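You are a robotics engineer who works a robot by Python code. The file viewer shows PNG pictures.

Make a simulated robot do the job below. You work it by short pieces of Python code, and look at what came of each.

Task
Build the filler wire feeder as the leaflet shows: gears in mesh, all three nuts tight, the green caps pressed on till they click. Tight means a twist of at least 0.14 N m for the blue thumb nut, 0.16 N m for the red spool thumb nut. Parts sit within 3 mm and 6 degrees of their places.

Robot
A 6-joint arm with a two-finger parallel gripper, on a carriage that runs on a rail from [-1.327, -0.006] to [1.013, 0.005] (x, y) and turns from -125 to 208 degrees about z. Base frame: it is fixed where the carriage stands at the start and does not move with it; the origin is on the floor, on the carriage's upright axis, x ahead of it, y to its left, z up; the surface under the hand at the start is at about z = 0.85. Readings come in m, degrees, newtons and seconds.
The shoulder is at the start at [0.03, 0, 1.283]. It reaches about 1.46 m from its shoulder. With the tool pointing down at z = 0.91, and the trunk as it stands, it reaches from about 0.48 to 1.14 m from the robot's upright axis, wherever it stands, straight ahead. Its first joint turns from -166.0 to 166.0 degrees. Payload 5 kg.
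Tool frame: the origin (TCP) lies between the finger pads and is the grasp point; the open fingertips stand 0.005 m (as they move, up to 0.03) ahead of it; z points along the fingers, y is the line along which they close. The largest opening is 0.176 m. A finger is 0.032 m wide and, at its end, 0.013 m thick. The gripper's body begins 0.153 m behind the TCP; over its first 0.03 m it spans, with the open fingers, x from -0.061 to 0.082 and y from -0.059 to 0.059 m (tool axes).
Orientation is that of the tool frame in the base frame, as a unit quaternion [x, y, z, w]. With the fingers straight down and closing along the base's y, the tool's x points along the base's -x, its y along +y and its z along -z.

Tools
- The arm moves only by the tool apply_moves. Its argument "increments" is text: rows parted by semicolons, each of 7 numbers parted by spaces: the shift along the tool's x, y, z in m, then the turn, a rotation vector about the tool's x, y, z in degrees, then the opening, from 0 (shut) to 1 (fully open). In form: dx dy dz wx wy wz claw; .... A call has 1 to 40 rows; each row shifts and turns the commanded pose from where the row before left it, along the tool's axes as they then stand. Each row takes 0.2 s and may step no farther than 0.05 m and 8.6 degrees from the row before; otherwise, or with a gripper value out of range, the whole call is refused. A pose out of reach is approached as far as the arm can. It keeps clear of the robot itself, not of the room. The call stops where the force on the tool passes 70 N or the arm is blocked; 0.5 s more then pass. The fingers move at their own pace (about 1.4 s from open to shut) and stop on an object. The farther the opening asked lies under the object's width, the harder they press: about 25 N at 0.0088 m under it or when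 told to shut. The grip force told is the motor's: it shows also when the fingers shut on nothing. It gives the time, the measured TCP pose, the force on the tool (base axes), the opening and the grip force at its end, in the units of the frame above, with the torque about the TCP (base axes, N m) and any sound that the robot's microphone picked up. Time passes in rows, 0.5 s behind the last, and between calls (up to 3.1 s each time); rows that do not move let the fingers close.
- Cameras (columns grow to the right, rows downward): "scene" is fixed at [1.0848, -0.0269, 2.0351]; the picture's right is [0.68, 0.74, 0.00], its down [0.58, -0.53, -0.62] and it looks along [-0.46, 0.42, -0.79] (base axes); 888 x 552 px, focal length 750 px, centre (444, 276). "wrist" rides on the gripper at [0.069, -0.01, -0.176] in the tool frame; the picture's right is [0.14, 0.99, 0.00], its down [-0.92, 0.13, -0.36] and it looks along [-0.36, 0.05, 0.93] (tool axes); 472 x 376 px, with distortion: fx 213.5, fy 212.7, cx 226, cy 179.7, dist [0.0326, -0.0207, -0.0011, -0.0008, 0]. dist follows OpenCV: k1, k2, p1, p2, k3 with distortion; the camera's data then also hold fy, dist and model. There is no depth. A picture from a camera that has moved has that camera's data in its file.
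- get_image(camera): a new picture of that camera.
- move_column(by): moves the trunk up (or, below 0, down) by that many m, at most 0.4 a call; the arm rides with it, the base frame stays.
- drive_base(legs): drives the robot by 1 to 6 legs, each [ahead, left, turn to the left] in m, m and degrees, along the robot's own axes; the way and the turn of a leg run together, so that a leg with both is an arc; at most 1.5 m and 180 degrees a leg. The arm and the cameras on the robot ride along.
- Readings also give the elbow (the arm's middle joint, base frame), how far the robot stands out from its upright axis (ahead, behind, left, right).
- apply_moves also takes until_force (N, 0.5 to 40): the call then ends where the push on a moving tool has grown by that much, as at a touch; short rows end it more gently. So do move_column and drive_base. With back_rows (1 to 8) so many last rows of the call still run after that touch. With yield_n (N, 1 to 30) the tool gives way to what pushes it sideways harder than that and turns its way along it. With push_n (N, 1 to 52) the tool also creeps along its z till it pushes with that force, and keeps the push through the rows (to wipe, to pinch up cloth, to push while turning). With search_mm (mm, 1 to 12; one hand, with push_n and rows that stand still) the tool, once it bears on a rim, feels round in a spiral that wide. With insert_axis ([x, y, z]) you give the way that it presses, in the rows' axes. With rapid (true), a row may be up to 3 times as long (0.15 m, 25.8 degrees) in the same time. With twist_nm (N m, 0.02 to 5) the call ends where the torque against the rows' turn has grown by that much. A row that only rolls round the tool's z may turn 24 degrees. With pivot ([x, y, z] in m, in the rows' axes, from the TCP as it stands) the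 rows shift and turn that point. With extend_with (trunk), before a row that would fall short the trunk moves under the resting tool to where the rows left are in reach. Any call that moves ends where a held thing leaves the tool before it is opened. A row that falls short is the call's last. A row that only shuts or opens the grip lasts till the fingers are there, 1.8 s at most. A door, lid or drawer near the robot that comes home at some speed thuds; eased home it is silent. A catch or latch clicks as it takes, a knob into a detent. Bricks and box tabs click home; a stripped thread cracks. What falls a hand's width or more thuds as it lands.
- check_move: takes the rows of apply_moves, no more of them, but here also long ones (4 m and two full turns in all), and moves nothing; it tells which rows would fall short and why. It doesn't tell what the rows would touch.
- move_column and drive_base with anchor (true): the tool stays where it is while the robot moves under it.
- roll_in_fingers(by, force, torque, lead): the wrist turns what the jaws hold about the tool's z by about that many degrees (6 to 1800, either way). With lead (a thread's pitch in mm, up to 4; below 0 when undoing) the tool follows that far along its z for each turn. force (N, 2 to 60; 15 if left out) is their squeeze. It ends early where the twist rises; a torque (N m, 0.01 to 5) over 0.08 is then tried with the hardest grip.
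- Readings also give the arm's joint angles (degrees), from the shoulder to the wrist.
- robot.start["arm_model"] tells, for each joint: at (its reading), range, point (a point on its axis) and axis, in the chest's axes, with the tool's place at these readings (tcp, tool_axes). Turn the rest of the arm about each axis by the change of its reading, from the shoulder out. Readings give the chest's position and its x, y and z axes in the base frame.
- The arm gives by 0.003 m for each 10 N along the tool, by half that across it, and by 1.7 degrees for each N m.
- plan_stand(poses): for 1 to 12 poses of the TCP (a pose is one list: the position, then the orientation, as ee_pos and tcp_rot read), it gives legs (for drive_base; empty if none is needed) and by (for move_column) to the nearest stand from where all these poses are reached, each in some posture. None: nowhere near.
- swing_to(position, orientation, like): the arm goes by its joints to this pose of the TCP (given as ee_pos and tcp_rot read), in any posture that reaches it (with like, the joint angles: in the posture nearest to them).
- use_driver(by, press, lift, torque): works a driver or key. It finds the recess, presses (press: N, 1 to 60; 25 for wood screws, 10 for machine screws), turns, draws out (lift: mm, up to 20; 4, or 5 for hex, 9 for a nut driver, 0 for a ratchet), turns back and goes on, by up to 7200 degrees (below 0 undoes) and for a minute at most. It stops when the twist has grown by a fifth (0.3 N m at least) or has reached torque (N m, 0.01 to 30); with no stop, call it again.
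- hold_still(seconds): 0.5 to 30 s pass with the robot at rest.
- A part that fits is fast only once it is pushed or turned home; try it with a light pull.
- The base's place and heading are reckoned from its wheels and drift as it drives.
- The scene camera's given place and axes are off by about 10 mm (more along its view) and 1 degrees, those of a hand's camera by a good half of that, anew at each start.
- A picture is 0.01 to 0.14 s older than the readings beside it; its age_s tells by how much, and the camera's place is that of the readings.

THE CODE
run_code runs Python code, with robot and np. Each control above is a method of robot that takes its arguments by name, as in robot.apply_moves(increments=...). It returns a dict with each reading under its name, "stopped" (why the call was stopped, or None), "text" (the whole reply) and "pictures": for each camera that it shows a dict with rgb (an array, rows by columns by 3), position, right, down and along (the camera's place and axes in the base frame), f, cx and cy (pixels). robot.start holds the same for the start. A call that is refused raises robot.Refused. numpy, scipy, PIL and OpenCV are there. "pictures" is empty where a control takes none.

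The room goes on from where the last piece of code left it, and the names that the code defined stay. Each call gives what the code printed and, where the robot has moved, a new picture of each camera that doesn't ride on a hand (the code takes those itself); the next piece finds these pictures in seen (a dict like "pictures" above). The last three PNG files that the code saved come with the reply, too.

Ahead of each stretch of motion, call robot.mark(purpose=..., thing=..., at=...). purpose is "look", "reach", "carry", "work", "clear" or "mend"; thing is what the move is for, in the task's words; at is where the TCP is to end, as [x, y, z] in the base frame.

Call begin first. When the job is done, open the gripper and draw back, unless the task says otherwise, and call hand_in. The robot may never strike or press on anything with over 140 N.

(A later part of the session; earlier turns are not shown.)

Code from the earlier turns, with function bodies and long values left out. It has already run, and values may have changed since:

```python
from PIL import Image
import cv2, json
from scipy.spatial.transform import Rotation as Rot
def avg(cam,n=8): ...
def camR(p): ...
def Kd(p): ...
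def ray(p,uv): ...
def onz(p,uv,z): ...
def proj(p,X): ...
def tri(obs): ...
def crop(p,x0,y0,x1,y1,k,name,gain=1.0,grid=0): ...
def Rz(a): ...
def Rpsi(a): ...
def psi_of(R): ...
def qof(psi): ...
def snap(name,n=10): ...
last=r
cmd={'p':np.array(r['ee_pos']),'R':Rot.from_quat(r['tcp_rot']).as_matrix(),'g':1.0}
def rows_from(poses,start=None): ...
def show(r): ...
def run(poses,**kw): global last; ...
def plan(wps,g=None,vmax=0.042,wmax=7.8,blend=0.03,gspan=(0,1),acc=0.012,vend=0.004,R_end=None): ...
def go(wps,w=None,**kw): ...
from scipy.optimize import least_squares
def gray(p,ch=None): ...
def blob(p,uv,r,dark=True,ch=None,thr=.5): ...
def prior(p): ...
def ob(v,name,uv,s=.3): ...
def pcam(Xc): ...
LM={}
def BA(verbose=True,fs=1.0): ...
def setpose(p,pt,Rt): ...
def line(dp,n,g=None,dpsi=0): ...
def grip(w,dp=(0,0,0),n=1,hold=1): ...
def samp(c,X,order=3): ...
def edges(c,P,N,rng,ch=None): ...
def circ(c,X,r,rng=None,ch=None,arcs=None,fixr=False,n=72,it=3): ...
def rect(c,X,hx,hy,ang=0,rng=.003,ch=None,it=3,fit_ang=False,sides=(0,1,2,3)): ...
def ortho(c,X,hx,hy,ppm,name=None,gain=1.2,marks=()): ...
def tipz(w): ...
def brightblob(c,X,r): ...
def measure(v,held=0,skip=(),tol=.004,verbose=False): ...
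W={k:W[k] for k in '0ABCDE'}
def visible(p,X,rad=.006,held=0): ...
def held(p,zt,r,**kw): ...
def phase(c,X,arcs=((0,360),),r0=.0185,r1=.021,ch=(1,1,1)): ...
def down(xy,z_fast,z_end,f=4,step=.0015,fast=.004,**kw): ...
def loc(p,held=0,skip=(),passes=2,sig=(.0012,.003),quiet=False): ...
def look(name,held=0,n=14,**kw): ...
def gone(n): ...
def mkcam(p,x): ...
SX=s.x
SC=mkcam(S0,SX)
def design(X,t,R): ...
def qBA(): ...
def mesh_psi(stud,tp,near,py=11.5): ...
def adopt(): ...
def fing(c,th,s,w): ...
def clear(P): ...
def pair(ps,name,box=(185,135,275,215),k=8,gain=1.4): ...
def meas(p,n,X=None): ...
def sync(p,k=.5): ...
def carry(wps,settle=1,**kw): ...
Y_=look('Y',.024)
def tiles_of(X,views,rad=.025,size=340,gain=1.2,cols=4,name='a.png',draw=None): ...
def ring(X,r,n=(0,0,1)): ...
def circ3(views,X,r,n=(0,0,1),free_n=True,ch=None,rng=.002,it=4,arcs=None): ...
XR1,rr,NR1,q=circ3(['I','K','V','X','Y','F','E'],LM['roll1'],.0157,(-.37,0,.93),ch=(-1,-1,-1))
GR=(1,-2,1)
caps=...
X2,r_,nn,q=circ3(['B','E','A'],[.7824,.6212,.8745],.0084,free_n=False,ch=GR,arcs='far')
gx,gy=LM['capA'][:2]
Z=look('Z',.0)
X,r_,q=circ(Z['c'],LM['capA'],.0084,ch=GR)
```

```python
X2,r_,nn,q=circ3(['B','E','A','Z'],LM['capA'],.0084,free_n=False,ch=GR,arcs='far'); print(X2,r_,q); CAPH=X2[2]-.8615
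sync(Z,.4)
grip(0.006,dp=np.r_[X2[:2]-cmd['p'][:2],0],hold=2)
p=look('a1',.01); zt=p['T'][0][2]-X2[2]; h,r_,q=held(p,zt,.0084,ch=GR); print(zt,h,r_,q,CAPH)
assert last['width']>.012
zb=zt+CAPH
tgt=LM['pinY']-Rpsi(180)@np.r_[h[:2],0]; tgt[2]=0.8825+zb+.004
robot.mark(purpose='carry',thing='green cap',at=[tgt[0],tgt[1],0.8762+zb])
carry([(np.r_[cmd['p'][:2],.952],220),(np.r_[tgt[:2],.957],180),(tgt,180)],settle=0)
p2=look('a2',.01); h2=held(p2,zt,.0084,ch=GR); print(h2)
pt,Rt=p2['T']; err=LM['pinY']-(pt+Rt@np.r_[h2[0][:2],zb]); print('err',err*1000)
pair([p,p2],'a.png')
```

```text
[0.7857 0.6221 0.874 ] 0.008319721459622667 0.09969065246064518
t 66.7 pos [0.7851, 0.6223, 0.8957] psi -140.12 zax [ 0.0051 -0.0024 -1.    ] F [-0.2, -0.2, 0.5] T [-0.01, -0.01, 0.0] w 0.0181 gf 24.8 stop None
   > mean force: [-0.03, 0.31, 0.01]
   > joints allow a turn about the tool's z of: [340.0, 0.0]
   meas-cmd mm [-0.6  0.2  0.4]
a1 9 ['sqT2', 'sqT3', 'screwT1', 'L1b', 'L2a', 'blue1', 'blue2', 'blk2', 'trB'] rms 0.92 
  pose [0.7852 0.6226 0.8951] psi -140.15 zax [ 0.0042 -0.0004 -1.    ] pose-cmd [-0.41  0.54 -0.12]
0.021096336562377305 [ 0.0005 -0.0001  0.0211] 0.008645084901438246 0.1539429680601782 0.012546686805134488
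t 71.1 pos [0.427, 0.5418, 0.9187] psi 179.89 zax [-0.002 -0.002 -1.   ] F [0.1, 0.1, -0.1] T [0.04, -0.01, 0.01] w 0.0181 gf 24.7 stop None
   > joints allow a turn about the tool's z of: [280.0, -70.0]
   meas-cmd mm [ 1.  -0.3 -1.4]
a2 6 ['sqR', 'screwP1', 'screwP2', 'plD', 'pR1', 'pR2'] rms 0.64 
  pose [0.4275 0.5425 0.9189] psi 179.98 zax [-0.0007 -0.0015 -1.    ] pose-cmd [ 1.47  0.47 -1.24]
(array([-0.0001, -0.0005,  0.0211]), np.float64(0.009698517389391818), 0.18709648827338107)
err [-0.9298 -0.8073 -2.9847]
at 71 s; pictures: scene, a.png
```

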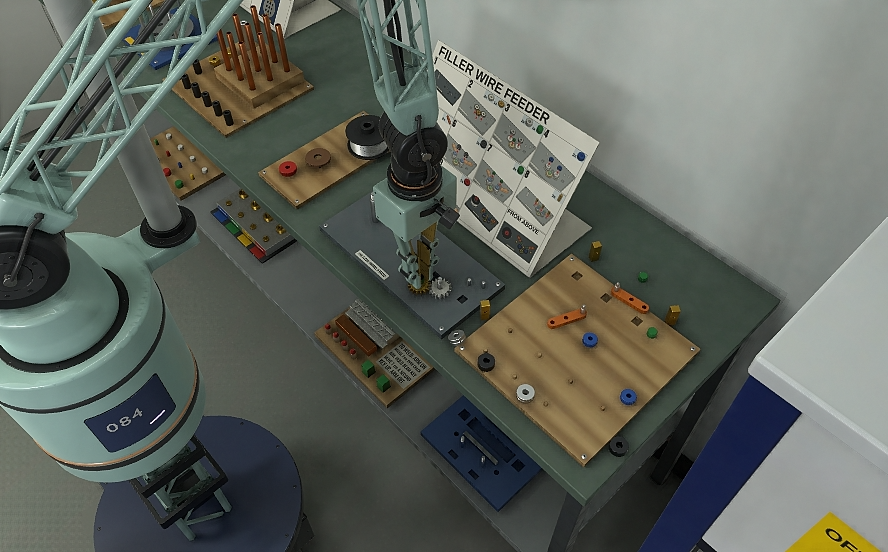

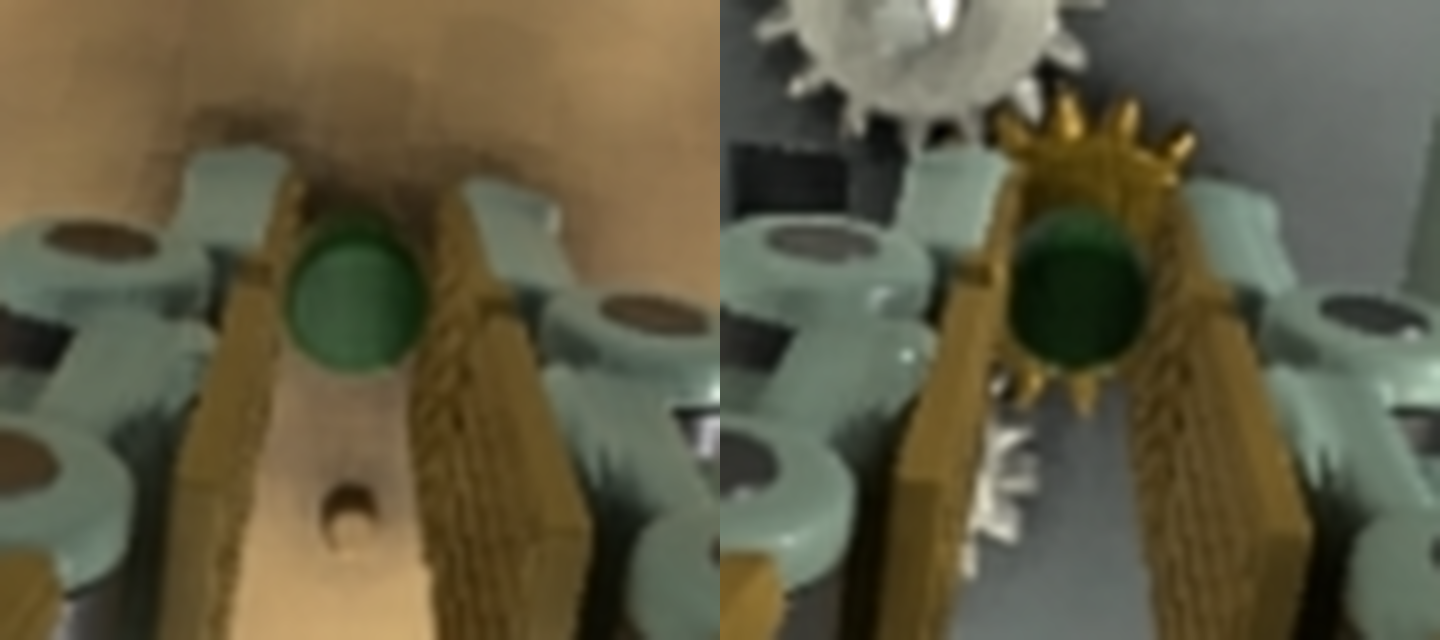

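```python
sync(p2,.45)
r=down(tgt,0.9175,0.9065,f=7,step=.0012)
p3=look('a3',.01); pt,Rt=p3['T']; print('cap bottom',pt+Rt@np.r_[h[:2],zb],LM['pinY'])
```

```text
t 73.9 pos [0.4253, 0.5423, 0.9121] psi 179.89 zax [-0.002 -0.004 -1.   ] F [0.3, -0.3, 0.0] T [-0.01, 0.04, -0.02] w 0.0181 gf 24.3 stop stopped in row 11: the force on the tool changed by as much as was asked; the commanded pose now lies on the row's line, as far along as the tool got
   > joints allow a turn about the tool's z of: [280.0, -70.0]
   > stopped in row 11: the force on the tool changed by as much as was asked; the commanded pose now lies on the row's line, as far along as the tool got
   meas-cmd mm [-0.7  0.2  5.6]
   stop z 0.9121 0.9109
a3 6 ['sqR', 'screwP1', 'screwP2', 'plD', 'pR1', 'pR2'] rms 0.39 
  pose [0.4259 0.5423 0.9112] psi 179.99 zax [-0.0006 -0.0025 -1.    ] pose-cmd [-0.14  0.21 -0.26]
cap bottom [0.4263 0.5423 0.8776] [0.4265 0.5422 0.8823]
at 74 s; pictures: scene
```

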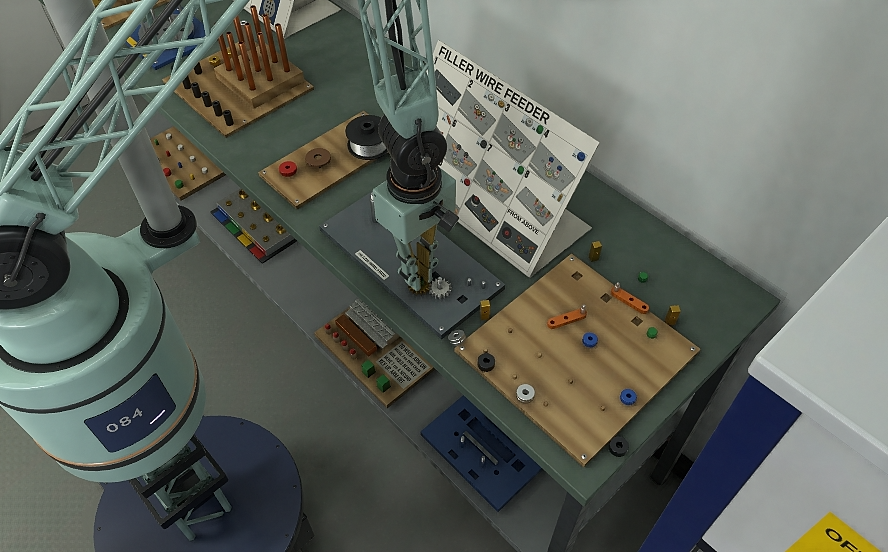

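```python
robot.mark(purpose='work',thing='green cap',at=[0.426,0.5421,0.9095])
r=down(cmd['p'],cmd['p'][2]-.002,cmd['p'][2]-.011,f=22,step=.001)
print(r['text'])
p4=look('a4',.01); pt,Rt=p4['T']; print('cap bottom',pt+Rt@np.r_[h[:2],zb])
pair([p3,p4],'a.png',gain=1.8)
```

```text
t 76.3 pos [0.4255, 0.5412, 0.9071] psi 179.89 zax [-0.002 -0.002 -1.   ] F [-0.3, 0.3, 16.8] T [-0.01, -0.03, 0.0] w 0.0181 gf 24.5 stop None
   > joints allow a turn about the tool's z of: [290.0, -70.0]
   > heard: snap
   meas-cmd mm [-0.5 -0.9  6.6]
time_s: 76.3
ee_pos: [0.4255, 0.5412, 0.9071]
tcp_rot: [1.0, -0.001, -0.001, 0.001]
force: [-0.3, 0.3, 16.8]
wrist_torque: [-0.01, -0.03, 0.0]
width: 0.0181
grasp_force: 24.5
joint angles: [-71.0, 45.5, 0.0, 130.3, -1.1, 4.3, -107.9]
elbow: [0.4004, 0.4695, 1.7075]
joints allow a turn about the tool's z of: [290.0, -70.0]
trunk travel left (down, up): [-0.25, 0.1]
robot x, y, heading: [0.2047, 0.0004, -0.2]
stands out: [1.037, 1.764, 0.601, 0.247]
chest position: [0.2069, 0.0013, 1.2828]
chest axes: [[1.0, -0.0013, 0.0002], [0.0013, 1.0, 0.0004], [-0.0002, -0.0004, 1.0]]
heard: snap
a4 6 ['sqR', 'screwP1', 'screwP2', 'plD', 'pR1', 'pR2'] rms 0.49 
  pose [0.4263 0.5422 0.9074] psi 179.94 zax [ 0.0001 -0.0008 -1.    ] pose-cmd [0.24 0.19 6.89]
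cap bottom [0.4267 0.5423 0.8737]
at 76 s; pictures: scene, a.png
```

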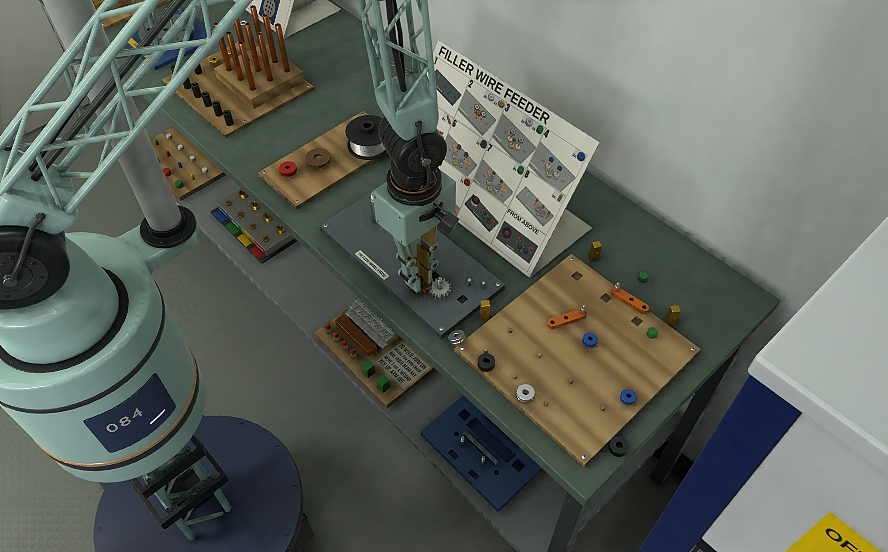

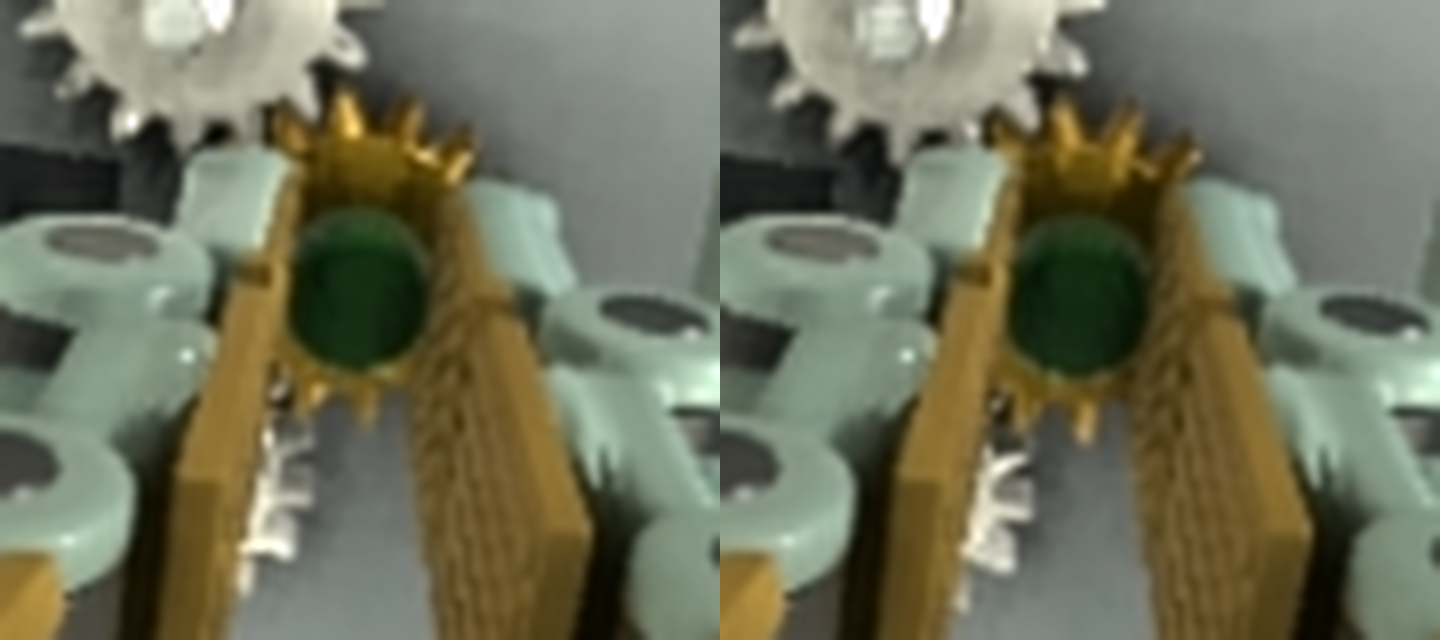

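```python
def pull(z_now,up=.0025):
    p0=cmd['p'].copy(); z1=z_now+up; n=max(2,int(np.ceil((z1-p0[2])/.003)))
    ps=[(np.r_[p0[:2],p0[2]+(z1-p0[2])*(i+1)/n],cmd['R'],cmd['g']) for i in range(n)]
    return run(ps+[ps[-1]]*3)
r=pull(0.9074)
```

```text
t 77.8 pos [0.4241, 0.5426, 0.9113] psi 179.89 zax [-0.    -0.002 -1.   ] F [1.2, 1.1, -0.1] T [0.07, -0.03, 0.02] w 0.0181 gf 24.6 stop None
   > mean force: [1.41, 0.94, 0.16]
   > joints allow a turn about the tool's z of: [280.0, -70.0]
   > heard: pop
   meas-cmd mm [-1.9  0.5  1.4]
at 78 s; pictures: scene
```

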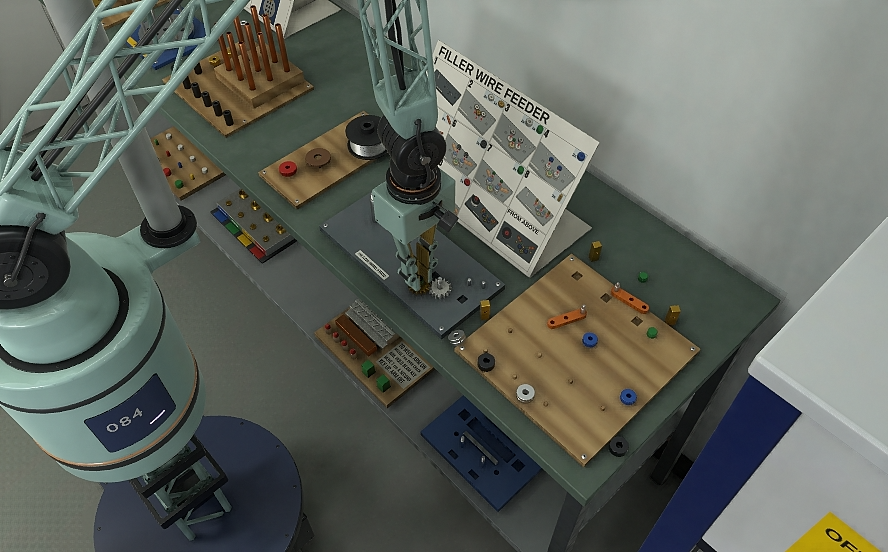

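```python
robot.mark(purpose='mend',thing='green cap',at=[0.4262,0.5421,0.918])
go([([0.4262,0.5421,0.918],180)],vmax=.005,acc=.004,vend=.002)
p5=look('a5',.01); sync(p5,.3)
robot.mark(purpose='work',thing='green cap',at=[0.4262,0.5421,0.907])
r=down([0.4261,0.5421],0.910,0.9005,f=20,step=.001)
p6=look('a6',.01)
pair([p5,p6],'a.png',gain=1.8)
```

```text
t 78.8 pos [0.4257, 0.5424, 0.9175] psi 179.89 zax [-0.002 -0.004 -1.   ] F [0.8, -0.2, -0.1] T [0.01, 0.0, 0.02] w 0.0181 gf 24.5 stop None
   > joints allow a turn about the tool's z of: [280.0, -70.0]
   meas-cmd mm [-0.5  0.3 -0.5]
a5 6 ['sqR', 'screwP1', 'screwP2', 'plD', 'pR1', 'pR2'] rms 0.68 
  pose [0.4264 0.5426 0.9184] psi 179.95 zax [-0.0012 -0.0026 -1.    ] pose-cmd [0.18 0.45 0.44]
t 81.5 pos [0.4256, 0.5413, 0.9073] psi 179.89 zax [-0.002 -0.002 -1.   ] F [0.1, -0.1, 17.8] T [-0.05, 0.0, 0.01] w 0.0181 gf 24.9 stop None
   > joints allow a turn about the tool's z of: [290.0, -70.0]
   > heard: snap
   meas-cmd mm [-0.5 -0.8  6.8]
a6 6 ['sqR', 'screwP1', 'screwP2', 'plD', 'pR1', 'pR2'] rms 0.43 
  pose [0.4262 0.5423 0.9074] psi 179.96 zax [-0.0001 -0.0009 -1.    ] pose-cmd [0.11 0.19 6.89]
at 82 s; pictures: scene, a.png
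```

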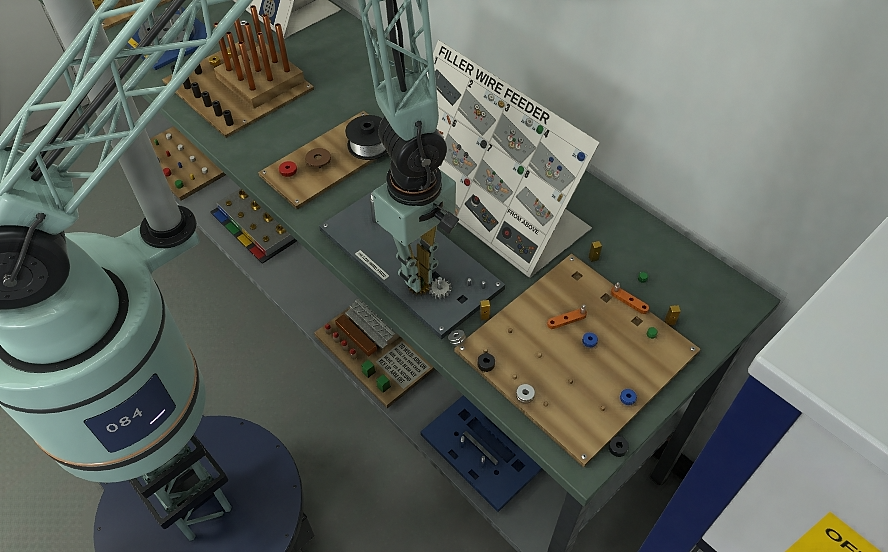

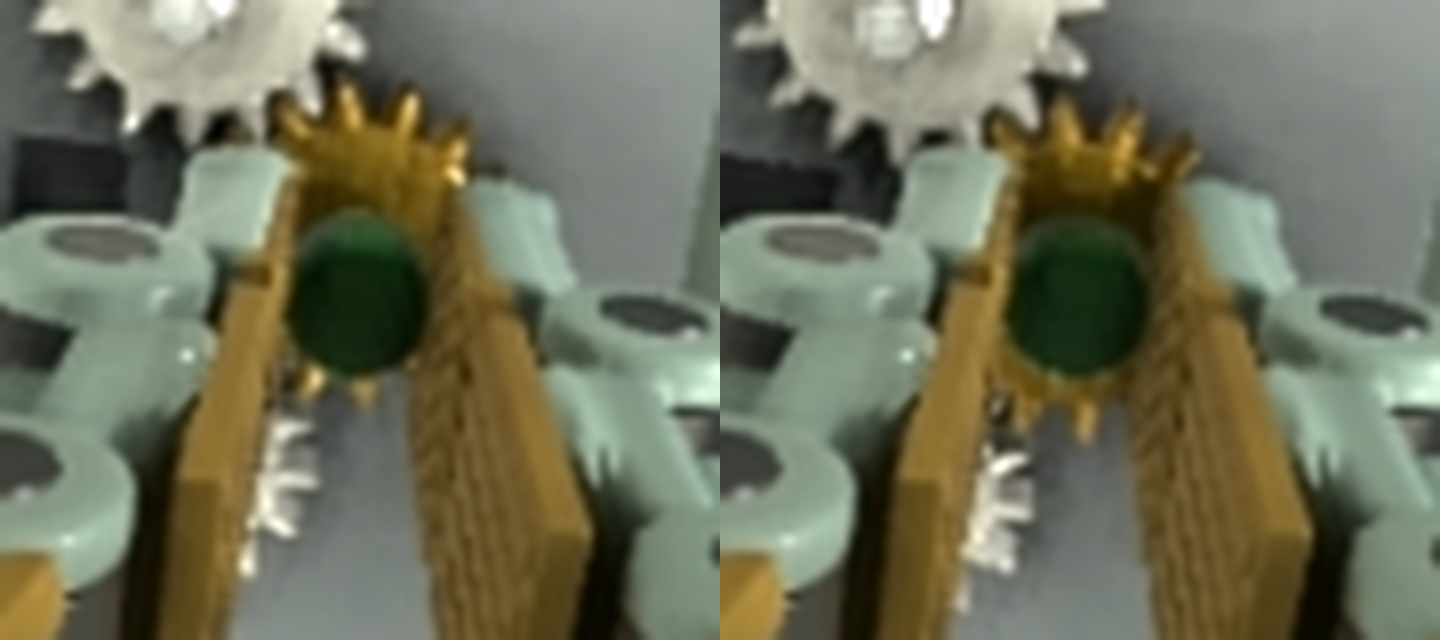

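```python
def pull(z1):
    p0=cmd['p'].copy(); zs=[p0[2]+(z1-p0[2])*f for f in (.35,.65,.85,.95,1,1,1,1)] if z1-p0[2]>.002 else [z1]*4
    return run([(np.r_[p0[:2],z],cmd['R'],cmd['g']) for z in zs])
r=pull(0.9078)
```

```text
t 83.2 pos [0.4255, 0.5413, 0.9073] psi 179.89 zax [ 0.006 -0.004 -1.   ] F [4.6, -1.5, -2.9] T [-0.04, -0.08, 0.01] w 0.0181 gf 24.7 stop None
   > mean force: [3.2, -2.01, -2.57]
   > joints allow a turn about the tool's z of: [280.0, -70.0]
   meas-cmd mm [-0.6 -0.8 -0.5]
at 83 s; pictures: scene
```

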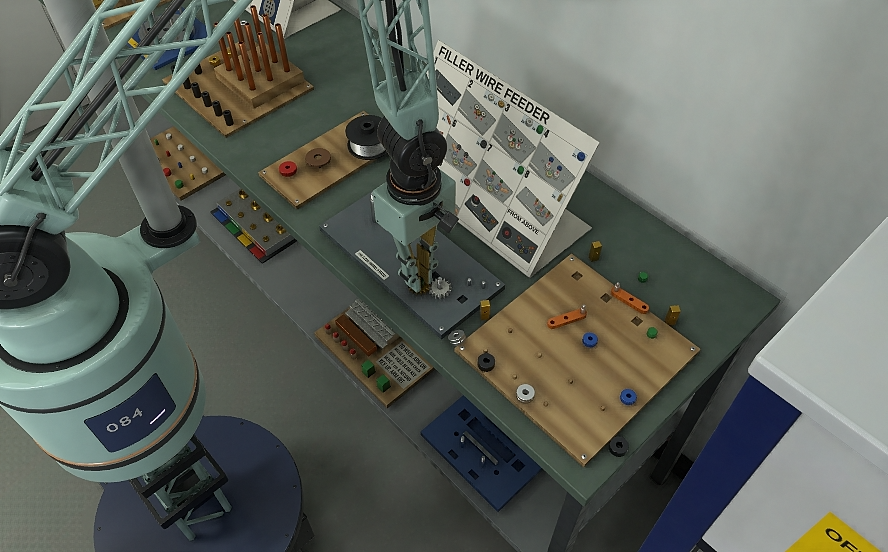

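```python
robot.mark(purpose='clear',thing='green cap',at=[0.4261,0.5421,0.955])
grip(0.03)
p=look('a7',.01); sync(p,.4)
Xc,r_,q=circ(p['c'],[.4266,.5421,.8885],.0084,ch=GR); print('cap',Xc,r_,q)
gx,gy=LM['roll2'][:2]
robot.mark(purpose='reach',thing='drive roll',at=[gx,gy,0.8952])
go([(np.r_[cmd['p'][:2],0.957],180),([gx,gy,0.95],180),([gx,gy,0.8952],180)],w=0.044,blend=.028,vend=.003,gspan=(.3,.8))
p=look('b0',.0)
X,r_,q=circ(p['c'],LM['roll2'],.0156,arcs=[(80,280)],fixr=True); X1=circ(p['c'],LM['roll2'],.0055,ch=(1,1,1)); print(X,X1,p['T'][1].T@(X-p['T'][0]))
crop(p,0,0,472,376,3,'b.png',1.2,20)
```

```text
t 84.4 pos [0.4257, 0.5413, 0.9074] psi 179.77 zax [ 0.004  0.002 -1.   ] F [-0.7, -1.2, -1.1] T [0.0, -0.02, -0.03] w 0.0306 gf 0.0 stop None
   > mean force: [0.46, -0.25, -0.06]
   > joints allow a turn about the tool's z of: [280.0, -70.0]
   meas-cmd mm [-0.4 -0.8 -0.4]
a7 6 ['sqR', 'screwP1', 'screwP2', 'plD', 'pR1', 'pR2'] rms 0.52 
  pose [0.4265 0.5422 0.9077] psi 179.81 zax [ 0.0027  0.0014 -1.    ] pose-cmd [ 0.42  0.13 -0.14]
cap [0.4268 0.5418 0.8885] 0.008501492536936077 0.1490350481427235
t 87.6 pos [0.726, 0.5204, 0.8962] psi 179.89 zax [ 0.002 -0.004 -1.   ] F [0.4, -0.4, 0.4] T [-0.02, -0.06, 0.0] w 0.0435 gf 0.0 stop None
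   > joints allow a turn about the tool's z of: [300.0, -40.0]
   meas-cmd mm [-1.  -0.1  1. ]
b0 8 ['screwT3', 'screwP1', 'L1b', 'blue1', 'blk1', 'roll2', 'trA', 'plD'] rms 0.86 
  pose [0.7265 0.5197 0.8957] psi 179.96 zax [ 0.0001 -0.0023 -1.    ] pose-cmd [-0.57 -0.8   0.52]
[0.7274 0.5203 0.8752] (array([0.7271, 0.5206, 0.8752]), np.float64(0.005330962326254674), 0.11709124102208196) [ 0.0009 -0.0007  0.0205]
at 88 s; pictures: scene, b.png
```

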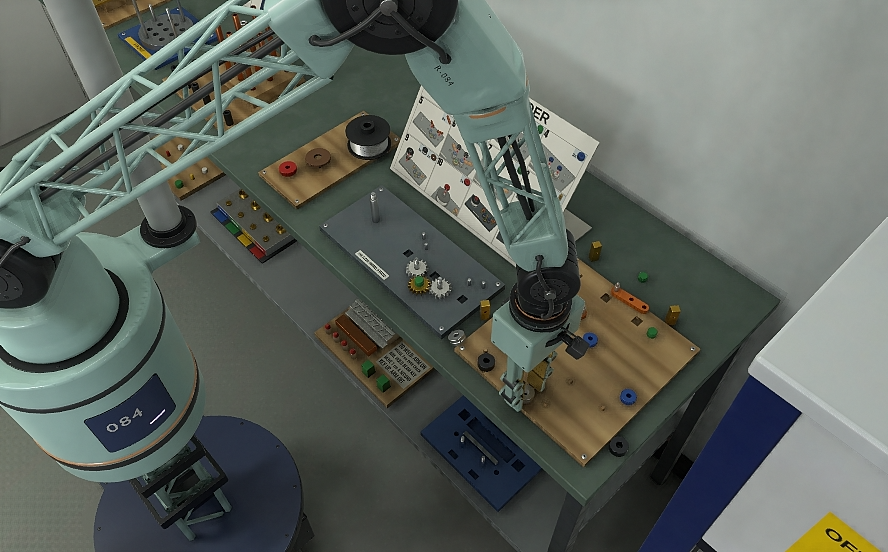

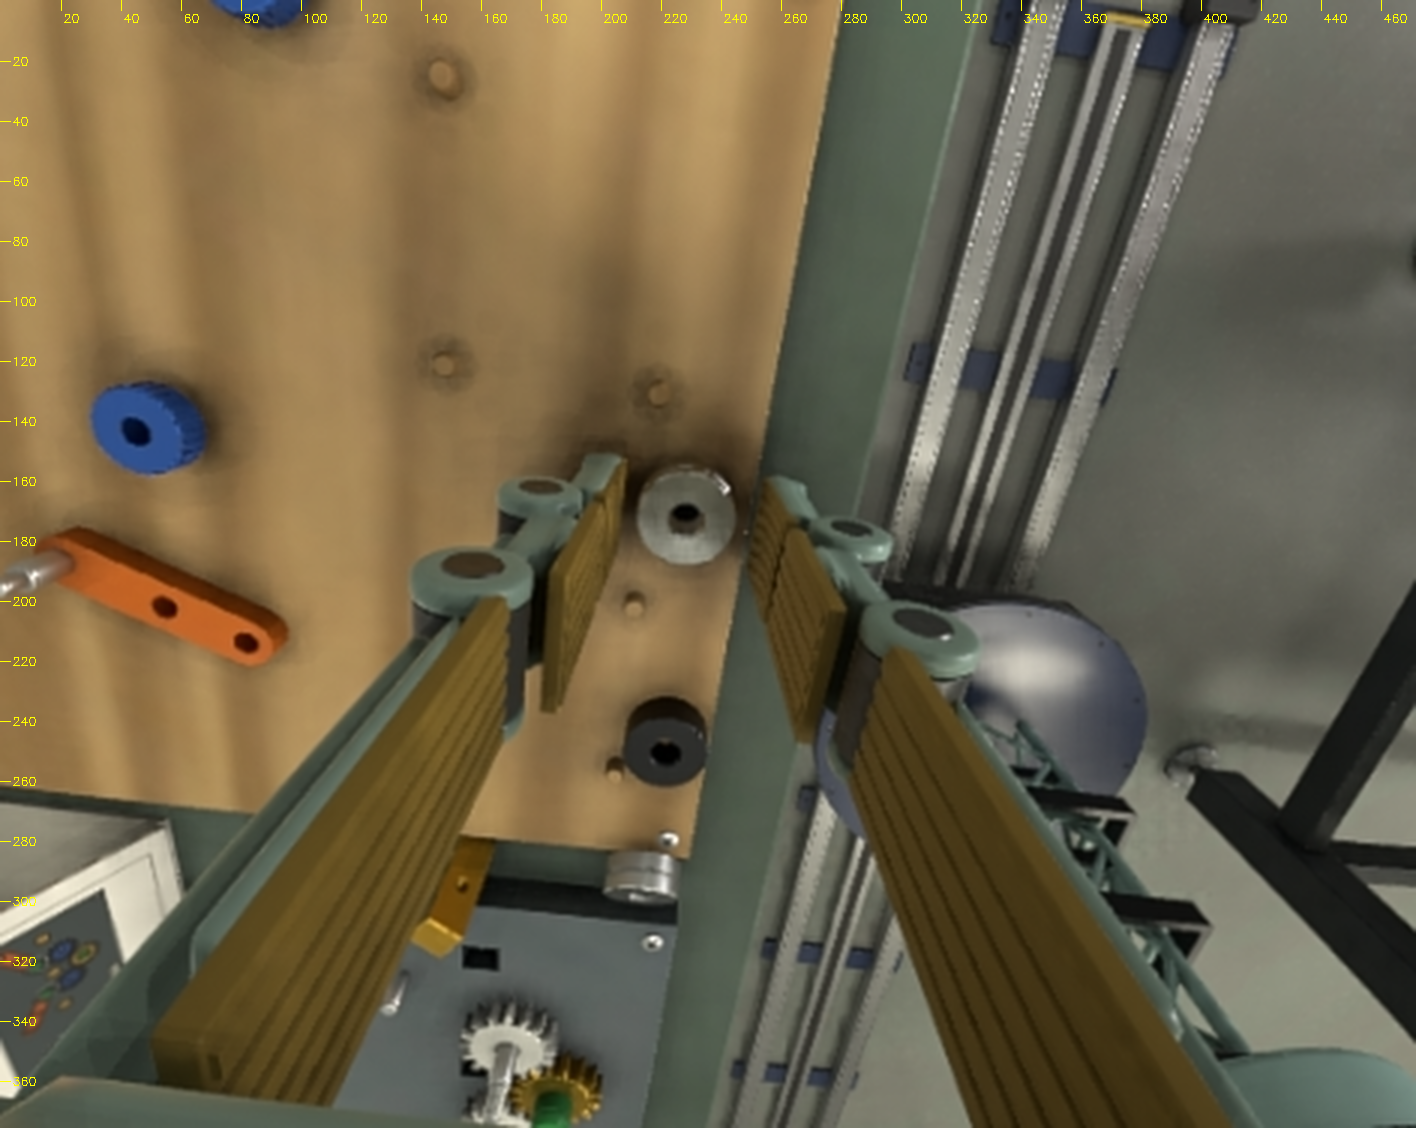

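```python
crop(p,140,265,240,330,12,'c.png',1.4,10)
sync(p,.3); gone('roll2')
grip(0.02,hold=2)
p=look('b1',.017); zt=p['T'][0][2]-.8753; h,r_,q=held(p,zt,.0156,arcs=[(120,240),(-50,50)],fixr=True); hb=held(p,zt,.0055,ch=(1,1,1)); print(zt,h,r_,q,hb)
assert last['width']>.028
zb=p['T'][0][2]-.8615; h=np.array([(h[0]+hb[0][0])/2,0])
tgt=LM['studL']-Rpsi(180)@np.r_[h[:2],0]; tgt[2]=0.9027+zb+.004
robot.mark(purpose='carry',thing='drive roll',at=[tgt[0],tgt[1],0.8757+zb])
carry([(np.r_[cmd['p'][:2],.955],180),(np.r_[tgt[:2],.96],180),(tgt,180)],settle=0)
p2=look('b2',.017); h2=held(p2,zt,.0156,arcs=[(120,240),(-50,50)],fixr=True); print(h2)
pt,Rt=p2['T']; err=LM['studL']-(pt+Rt@np.r_[h[:2],zb]); print('err',err*1000)
pair([p,p2],'a.png')
```

```text
t 88.6 pos [0.7262, 0.5205, 0.8958] psi 179.89 zax [ 0.002 -0.004 -1.   ] F [0.6, 0.6, 0.0] T [0.01, 0.02, 0.03] w 0.0312 gf 24.5 stop None
   > mean force: [-0.01, -0.5, -0.05]
   > joints allow a turn about the tool's z of: [300.0, -40.0]
   meas-cmd mm [-0.7  0.3  0.4]
b1 8 ['screwT3', 'screwP1', 'L1a', 'L1b', 'blue1', 'blk1', 'trA', 'plD'] rms 0.85 
  pose [0.7267 0.5198 0.8953] psi 179.95 zax [ 0.0002 -0.0028 -1.    ] pose-cmd [-0.17 -0.46 -0.01]
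0.020048735148224472 [0.0007 0.0003 0.02  ] 0.0156 0.17213928989905358 (array([ 0.0004, -0.    ,  0.02  ]), np.float64(0.005287958330362125), 0.10935205753917691)
t 90.7 pos [0.6494, 0.5315, 0.9584] psi 179.89 zax [ 0.006 -0.002 -1.   ] F [-0.5, 0.1, 0.9] T [-0.05, -0.23, -0.02] w 0.0202 gf 0.1 stop stopped in row 9: the held thing left the tool; the commanded pose is now the measured one
   > joints allow a turn about the tool's z of: [300.0, -40.0]
   > stopped in row 9: the held thing left the tool; the commanded pose is now the measured one
   meas-cmd mm [256.5 -33.9  17.9]
Traceback (most recent call last):
  File "code49", line 10, in <module>
    carry([(np.r_[cmd['p'][:2],.955],180),(np.r_[tgt[:2],.96],180),(tgt,180)],settle=0)
    ~~~~~^^^^^^^^^^^^^^^^^^^^^^^^^^^^^^^^^^^^^^^^^^^^^^^^^^^^^^^^^^^^^^^^^^^^^^^^^^^^^^
  File "code36", line 13, in carry
    if r['stopped']: adopt(); raise RuntimeError(r['stopped'])
                              ^^^^^^^^^^^^^^^^^^^^^^^^^^^^^^^^
RuntimeError: stopped in row 9: the held thing left the tool; the commanded pose is now the measured one
at 91 s; pictures: scene, c.png
```

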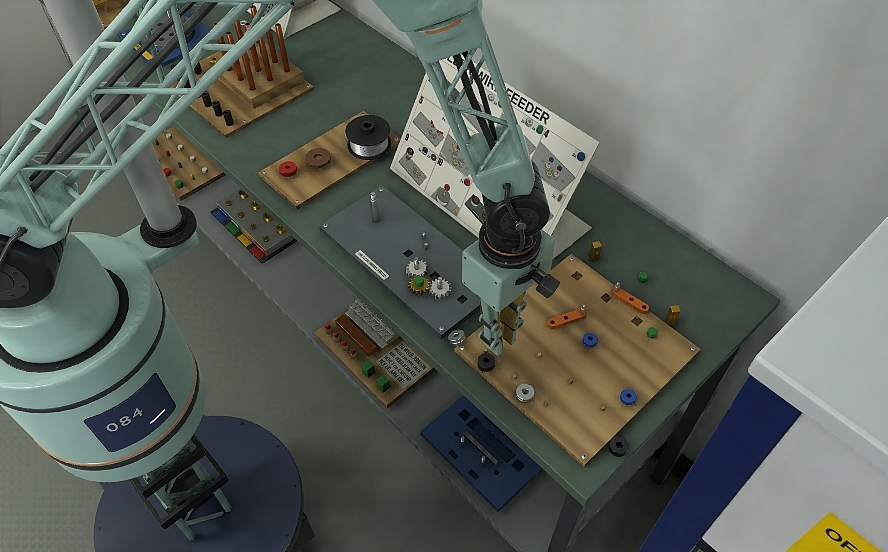

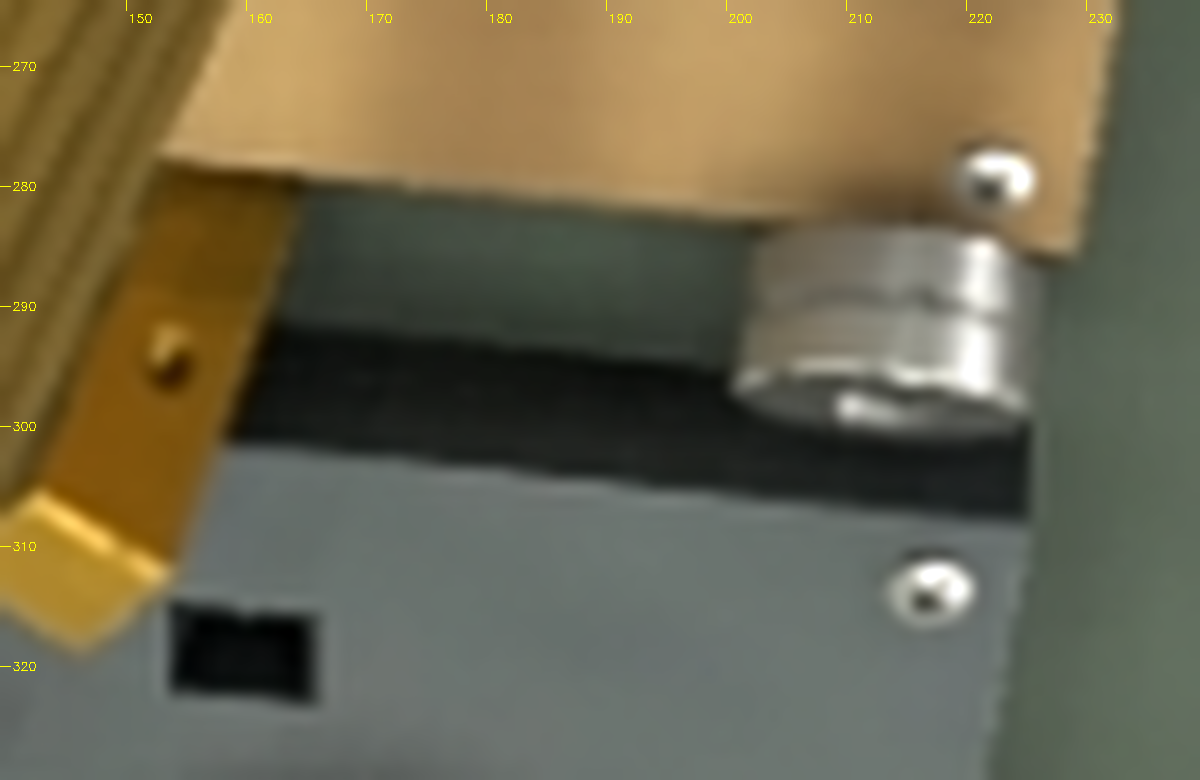

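```python
p3=look('b3',.0); b1=W['b1']
print('at grasp',b1['T'][0]+b1['T'][1]@np.array([.0005,0,.02]))
S3=mkcam(avg('scene',6),SX)
print(circ(S3,LM['roll2'],.0156,arcs=[(20,250)]),circ(SC,LM['roll2'],.0156,arcs=[(20,250)]))
if visible(p3,LM['roll2']): print(circ(p3['c'],LM['roll2'],.0156,rng=.004))
pair([W['b0'],b1],'a.png',box=(170,135,290,225),k=6)
crop(p3,0,0,472,376,3,'b.png',1.2,20)
```

```text
b3 8 ['sqT1', 'sqT2', 'screwT4', 'L1a', 'L1b', 'blue1', 'labA', 'labB'] rms 0.37 
  pose [0.6488 0.5323 0.9578] psi -179.98 zax [ 0.0087 -0.002  -1.    ] pose-cmd [-0.62  0.51 -0.3 ]
at grasp [0.7272 0.5197 0.8753]
(array([0.7254, 0.521 , 0.8752]), np.float64(0.015723219310124218), 0.19361068699631492) (array([0.7264, 0.5214, 0.8752]), np.float64(0.015428450813519377), 0.15910142894566887)
(array([0.7263, 0.5204, 0.8752]), np.float64(0.015491412186324757), 0.15093027480278476)
at 91 s; pictures: a.png, b.png
```

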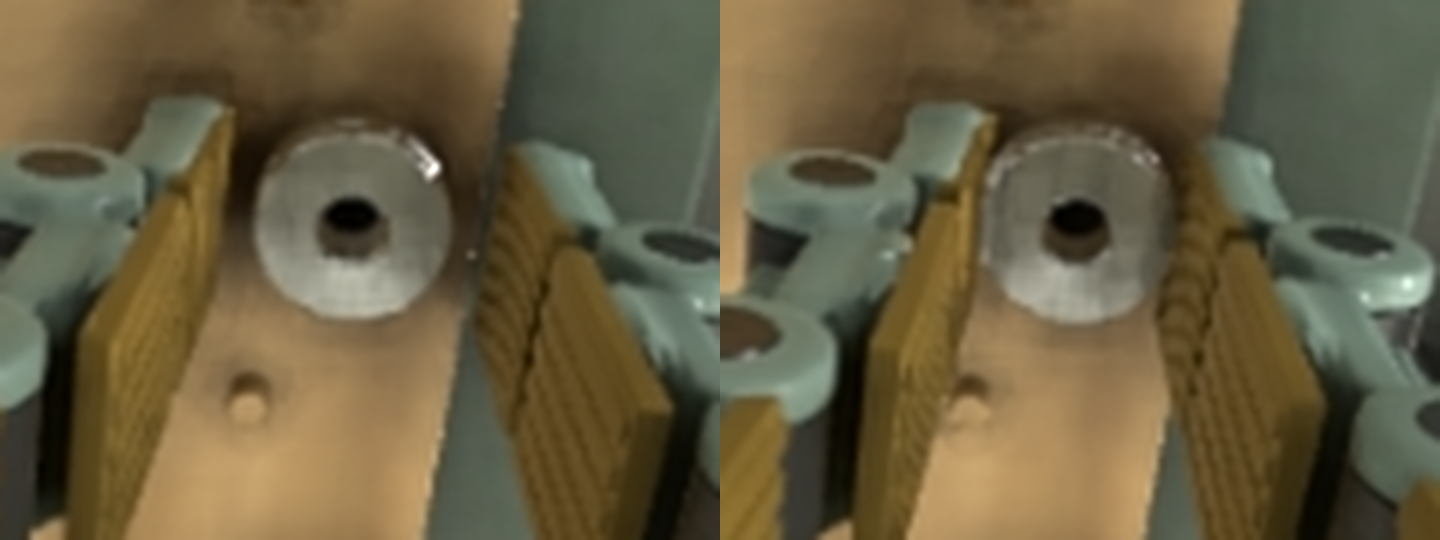

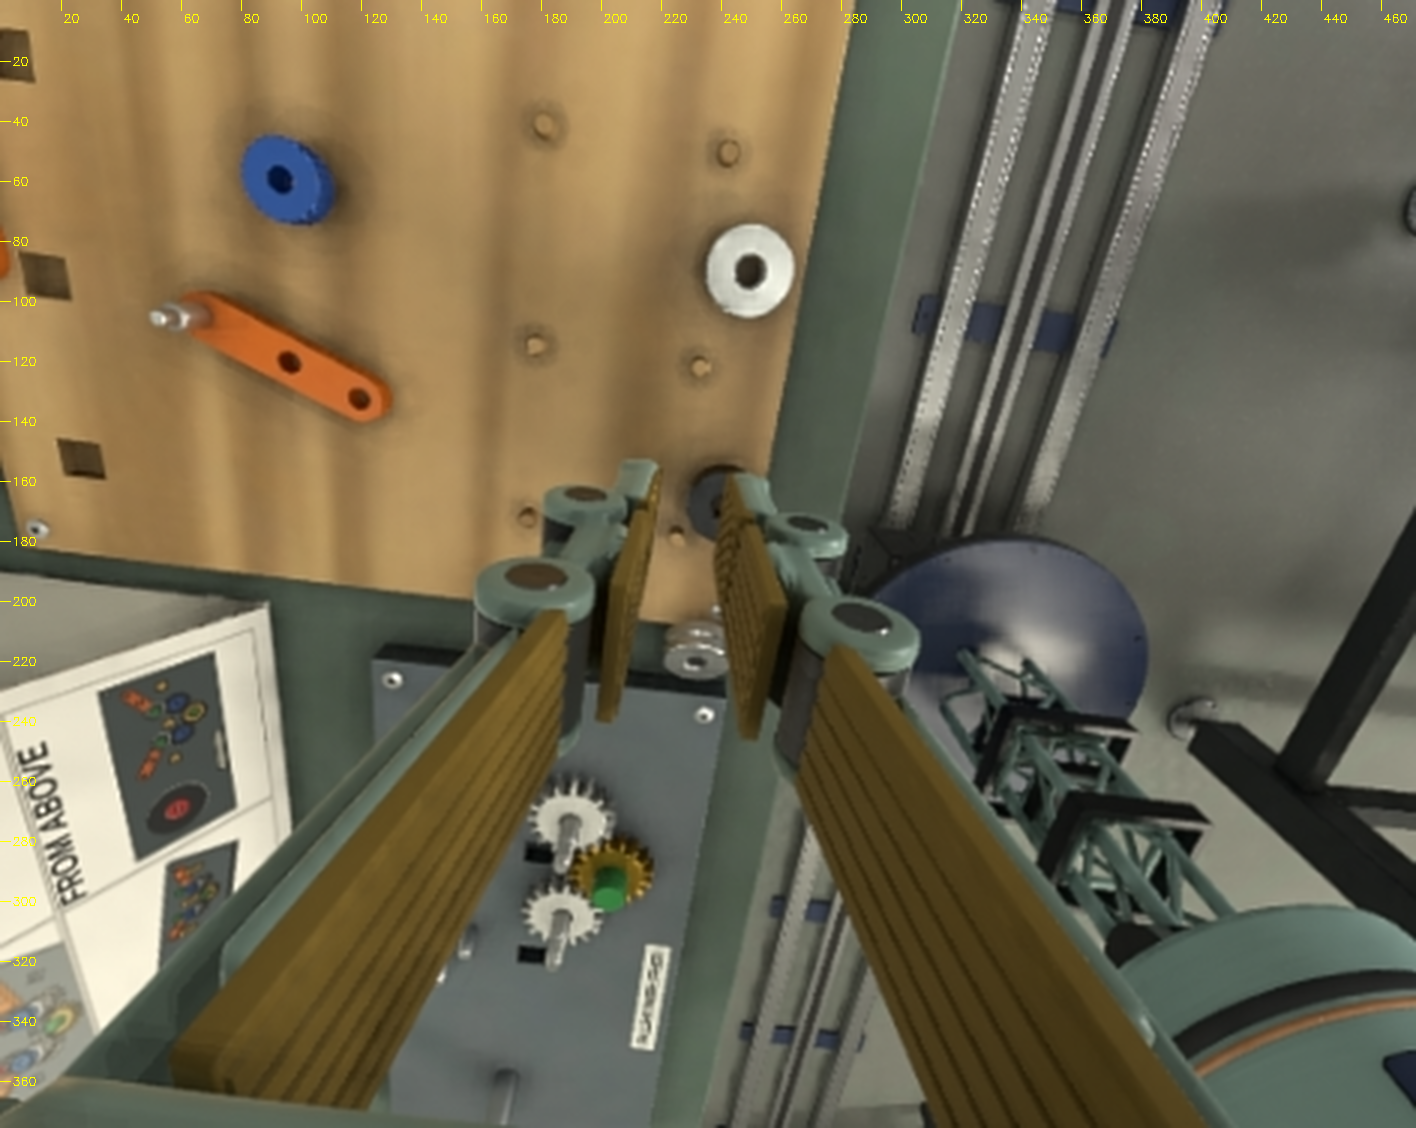

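```python
cmd['p']=(cmd['p']+2*p3['T'][0])/3; cmd['R']=Rot.from_matrix([p3['T'][1],cmd['R']]).mean().as_matrix(); print(cmd['R'][:,2])
X=circ(p3['c'],LM['roll2'],.0156,rng=.004)[0]
robot.mark(purpose='mend',thing='drive roll',at=[X[0],X[1],0.894])
go([([X[0],X[1],0.945],180),([X[0],X[1],0.8942],180)],w=0.044,blend=.028,vend=.003,gspan=(0,.6))
p=look('b4',.017); print(held(p,p['T'][0][2]-.8753,.0156,arcs=[(80,280)],fixr=True)); sync(p,.4)
grip(0.0,dp=np.r_[X[:2],.8942]-cmd['p'],hold=2)
p=look('b5',.017); zt=p['T'][0][2]-.8753; h,r_,q=held(p,zt,.0156,arcs=[(120,240),(-50,50)],fixr=True); hb=held(p,zt,.0055,ch=(1,1,1)); print(zt,h,r_,q,hb)
zb=p['T'][0][2]-.8615; h=np.array([(h[0]+hb[0][0])/2,0])
def carry(wps,settle=0,lift=(.001,.002,.003,.004,.005,.006),**kw):
    k=dict(blend=.022,vmax=.03,wmax=6.5,acc=.008,vend=.002); k.update(kw)
    p0,R_=cmd['p'].copy(),cmd['R'].copy(); pre=[]
    for s in np.cumsum(lift): pre.append((p0+[0,0,s],R_,cmd['g']))
    if pre: cmd['p']=pre[-1][0]
    ps=pre+plan(wps,None,**k); ps+=[ps[-1]]*settle; cmd['p']=p0
    r=run(ps); cmd['psi']=wps[-1][1]
    if r['stopped']: adopt(); raise RuntimeError(r['stopped'])
    return r
assert last['width']>.028
tgt=LM['studL']-Rpsi(180)@np.r_[h[:2],0]; tgt[2]=0.9027+zb+.004
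robot.mark(purpose='carry',thing='drive roll',at=[tgt[0],tgt[1],0.8757+zb])
carry([(np.r_[cmd['p'][:2],.95],180),(np.r_[tgt[:2],.955],180),(tgt,180)])
p2=look('b6',.017); h2=held(p2,zt,.0156,arcs=[(120,240),(-50,50)],fixr=True); print(h2)
pt,Rt=p2['T']; err=LM['studL']-(pt+Rt@np.r_[h[:2],zb]); print('err',err*1000)
pair([p,p2],'a.png')
```

```text
[ 0.0077 -0.0023 -1.    ]
t 92.6 pos [0.7262, 0.5204, 0.8941] psi 180.00 zax [ 0.     0.002 -1.   ] F [0.2, -0.5, 0.6] T [0.0, -0.03, 0.02] w 0.0439 gf 0.0 stop None
   > joints allow a turn about the tool's z of: [300.0, -40.0]
   meas-cmd mm [-0.1 -0.  -0.1]
b4 7 ['screwT3', 'screwP1', 'L1b', 'blue1', 'blk1', 'trA', 'plD'] rms 0.99 
  pose [0.7274 0.5214 0.894 ] psi -179.94 zax [ 0.0002  0.0014 -1.    ] pose-cmd [ 1.06  0.94 -0.24]
(array([-0.0008,  0.0009,  0.0187]), 0.0156, 0.06804820888493832)
t 93.7 pos [0.7259, 0.5204, 0.8951] psi 180.00 zax [ 0.002  0.004 -1.   ] F [0.5, 1.0, 3.6] T [-0.02, 0.02, -0.02] w 0.0304 gf 24.5 stop None
   > mean force: [0.34, 0.63, 2.66]
   > joints allow a turn about the tool's z of: [300.0, -40.0]
   meas-cmd mm [-0.4 -0.   0.9]
b5 7 ['screwT3', 'screwP1', 'L1a', 'L1b', 'blue1', 'blk1', 'plD'] rms 0.35 
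  pose [0.7266 0.5207 0.8949] psi -179.99 zax [ 0.0003  0.0024 -1.    ] pose-cmd [0.26 0.3  0.75]
0.019648211499488366 [-0.0001 -0.0001  0.0196] 0.0156 0.0923147508314699 (array([-0.0005, -0.0001,  0.0196]), np.float64(0.00532992275417769), 0.09206582997193172)
t 98.5 pos [0.3935, 0.5665, 0.9403] psi 179.89 zax [ 0.     0.002 -1.   ] F [1.0, 0.1, -1.3] T [0.0, 0.02, 0.03] w 0.0304 gf 24.5 stop None
   > joints allow a turn about the tool's z of: [280.0, -70.0]
   meas-cmd mm [-0.2  1.1  0.2]
b6 5 ['sqM', 'sqR', 'screwP1', 'pR1', 'pR2'] rms 0.57 
  pose [0.3944 0.5668 0.9398] psi -179.97 zax [-0.      0.0015 -1.    ] pose-cmd [ 0.69  1.41 -0.3 ]
(array([-0.0008,  0.0015,  0.0196]), 0.0156, 0.3469280389072875)
err [-0.6888 -1.4566 -3.7248]
at 99 s; pictures: scene, a.png
```

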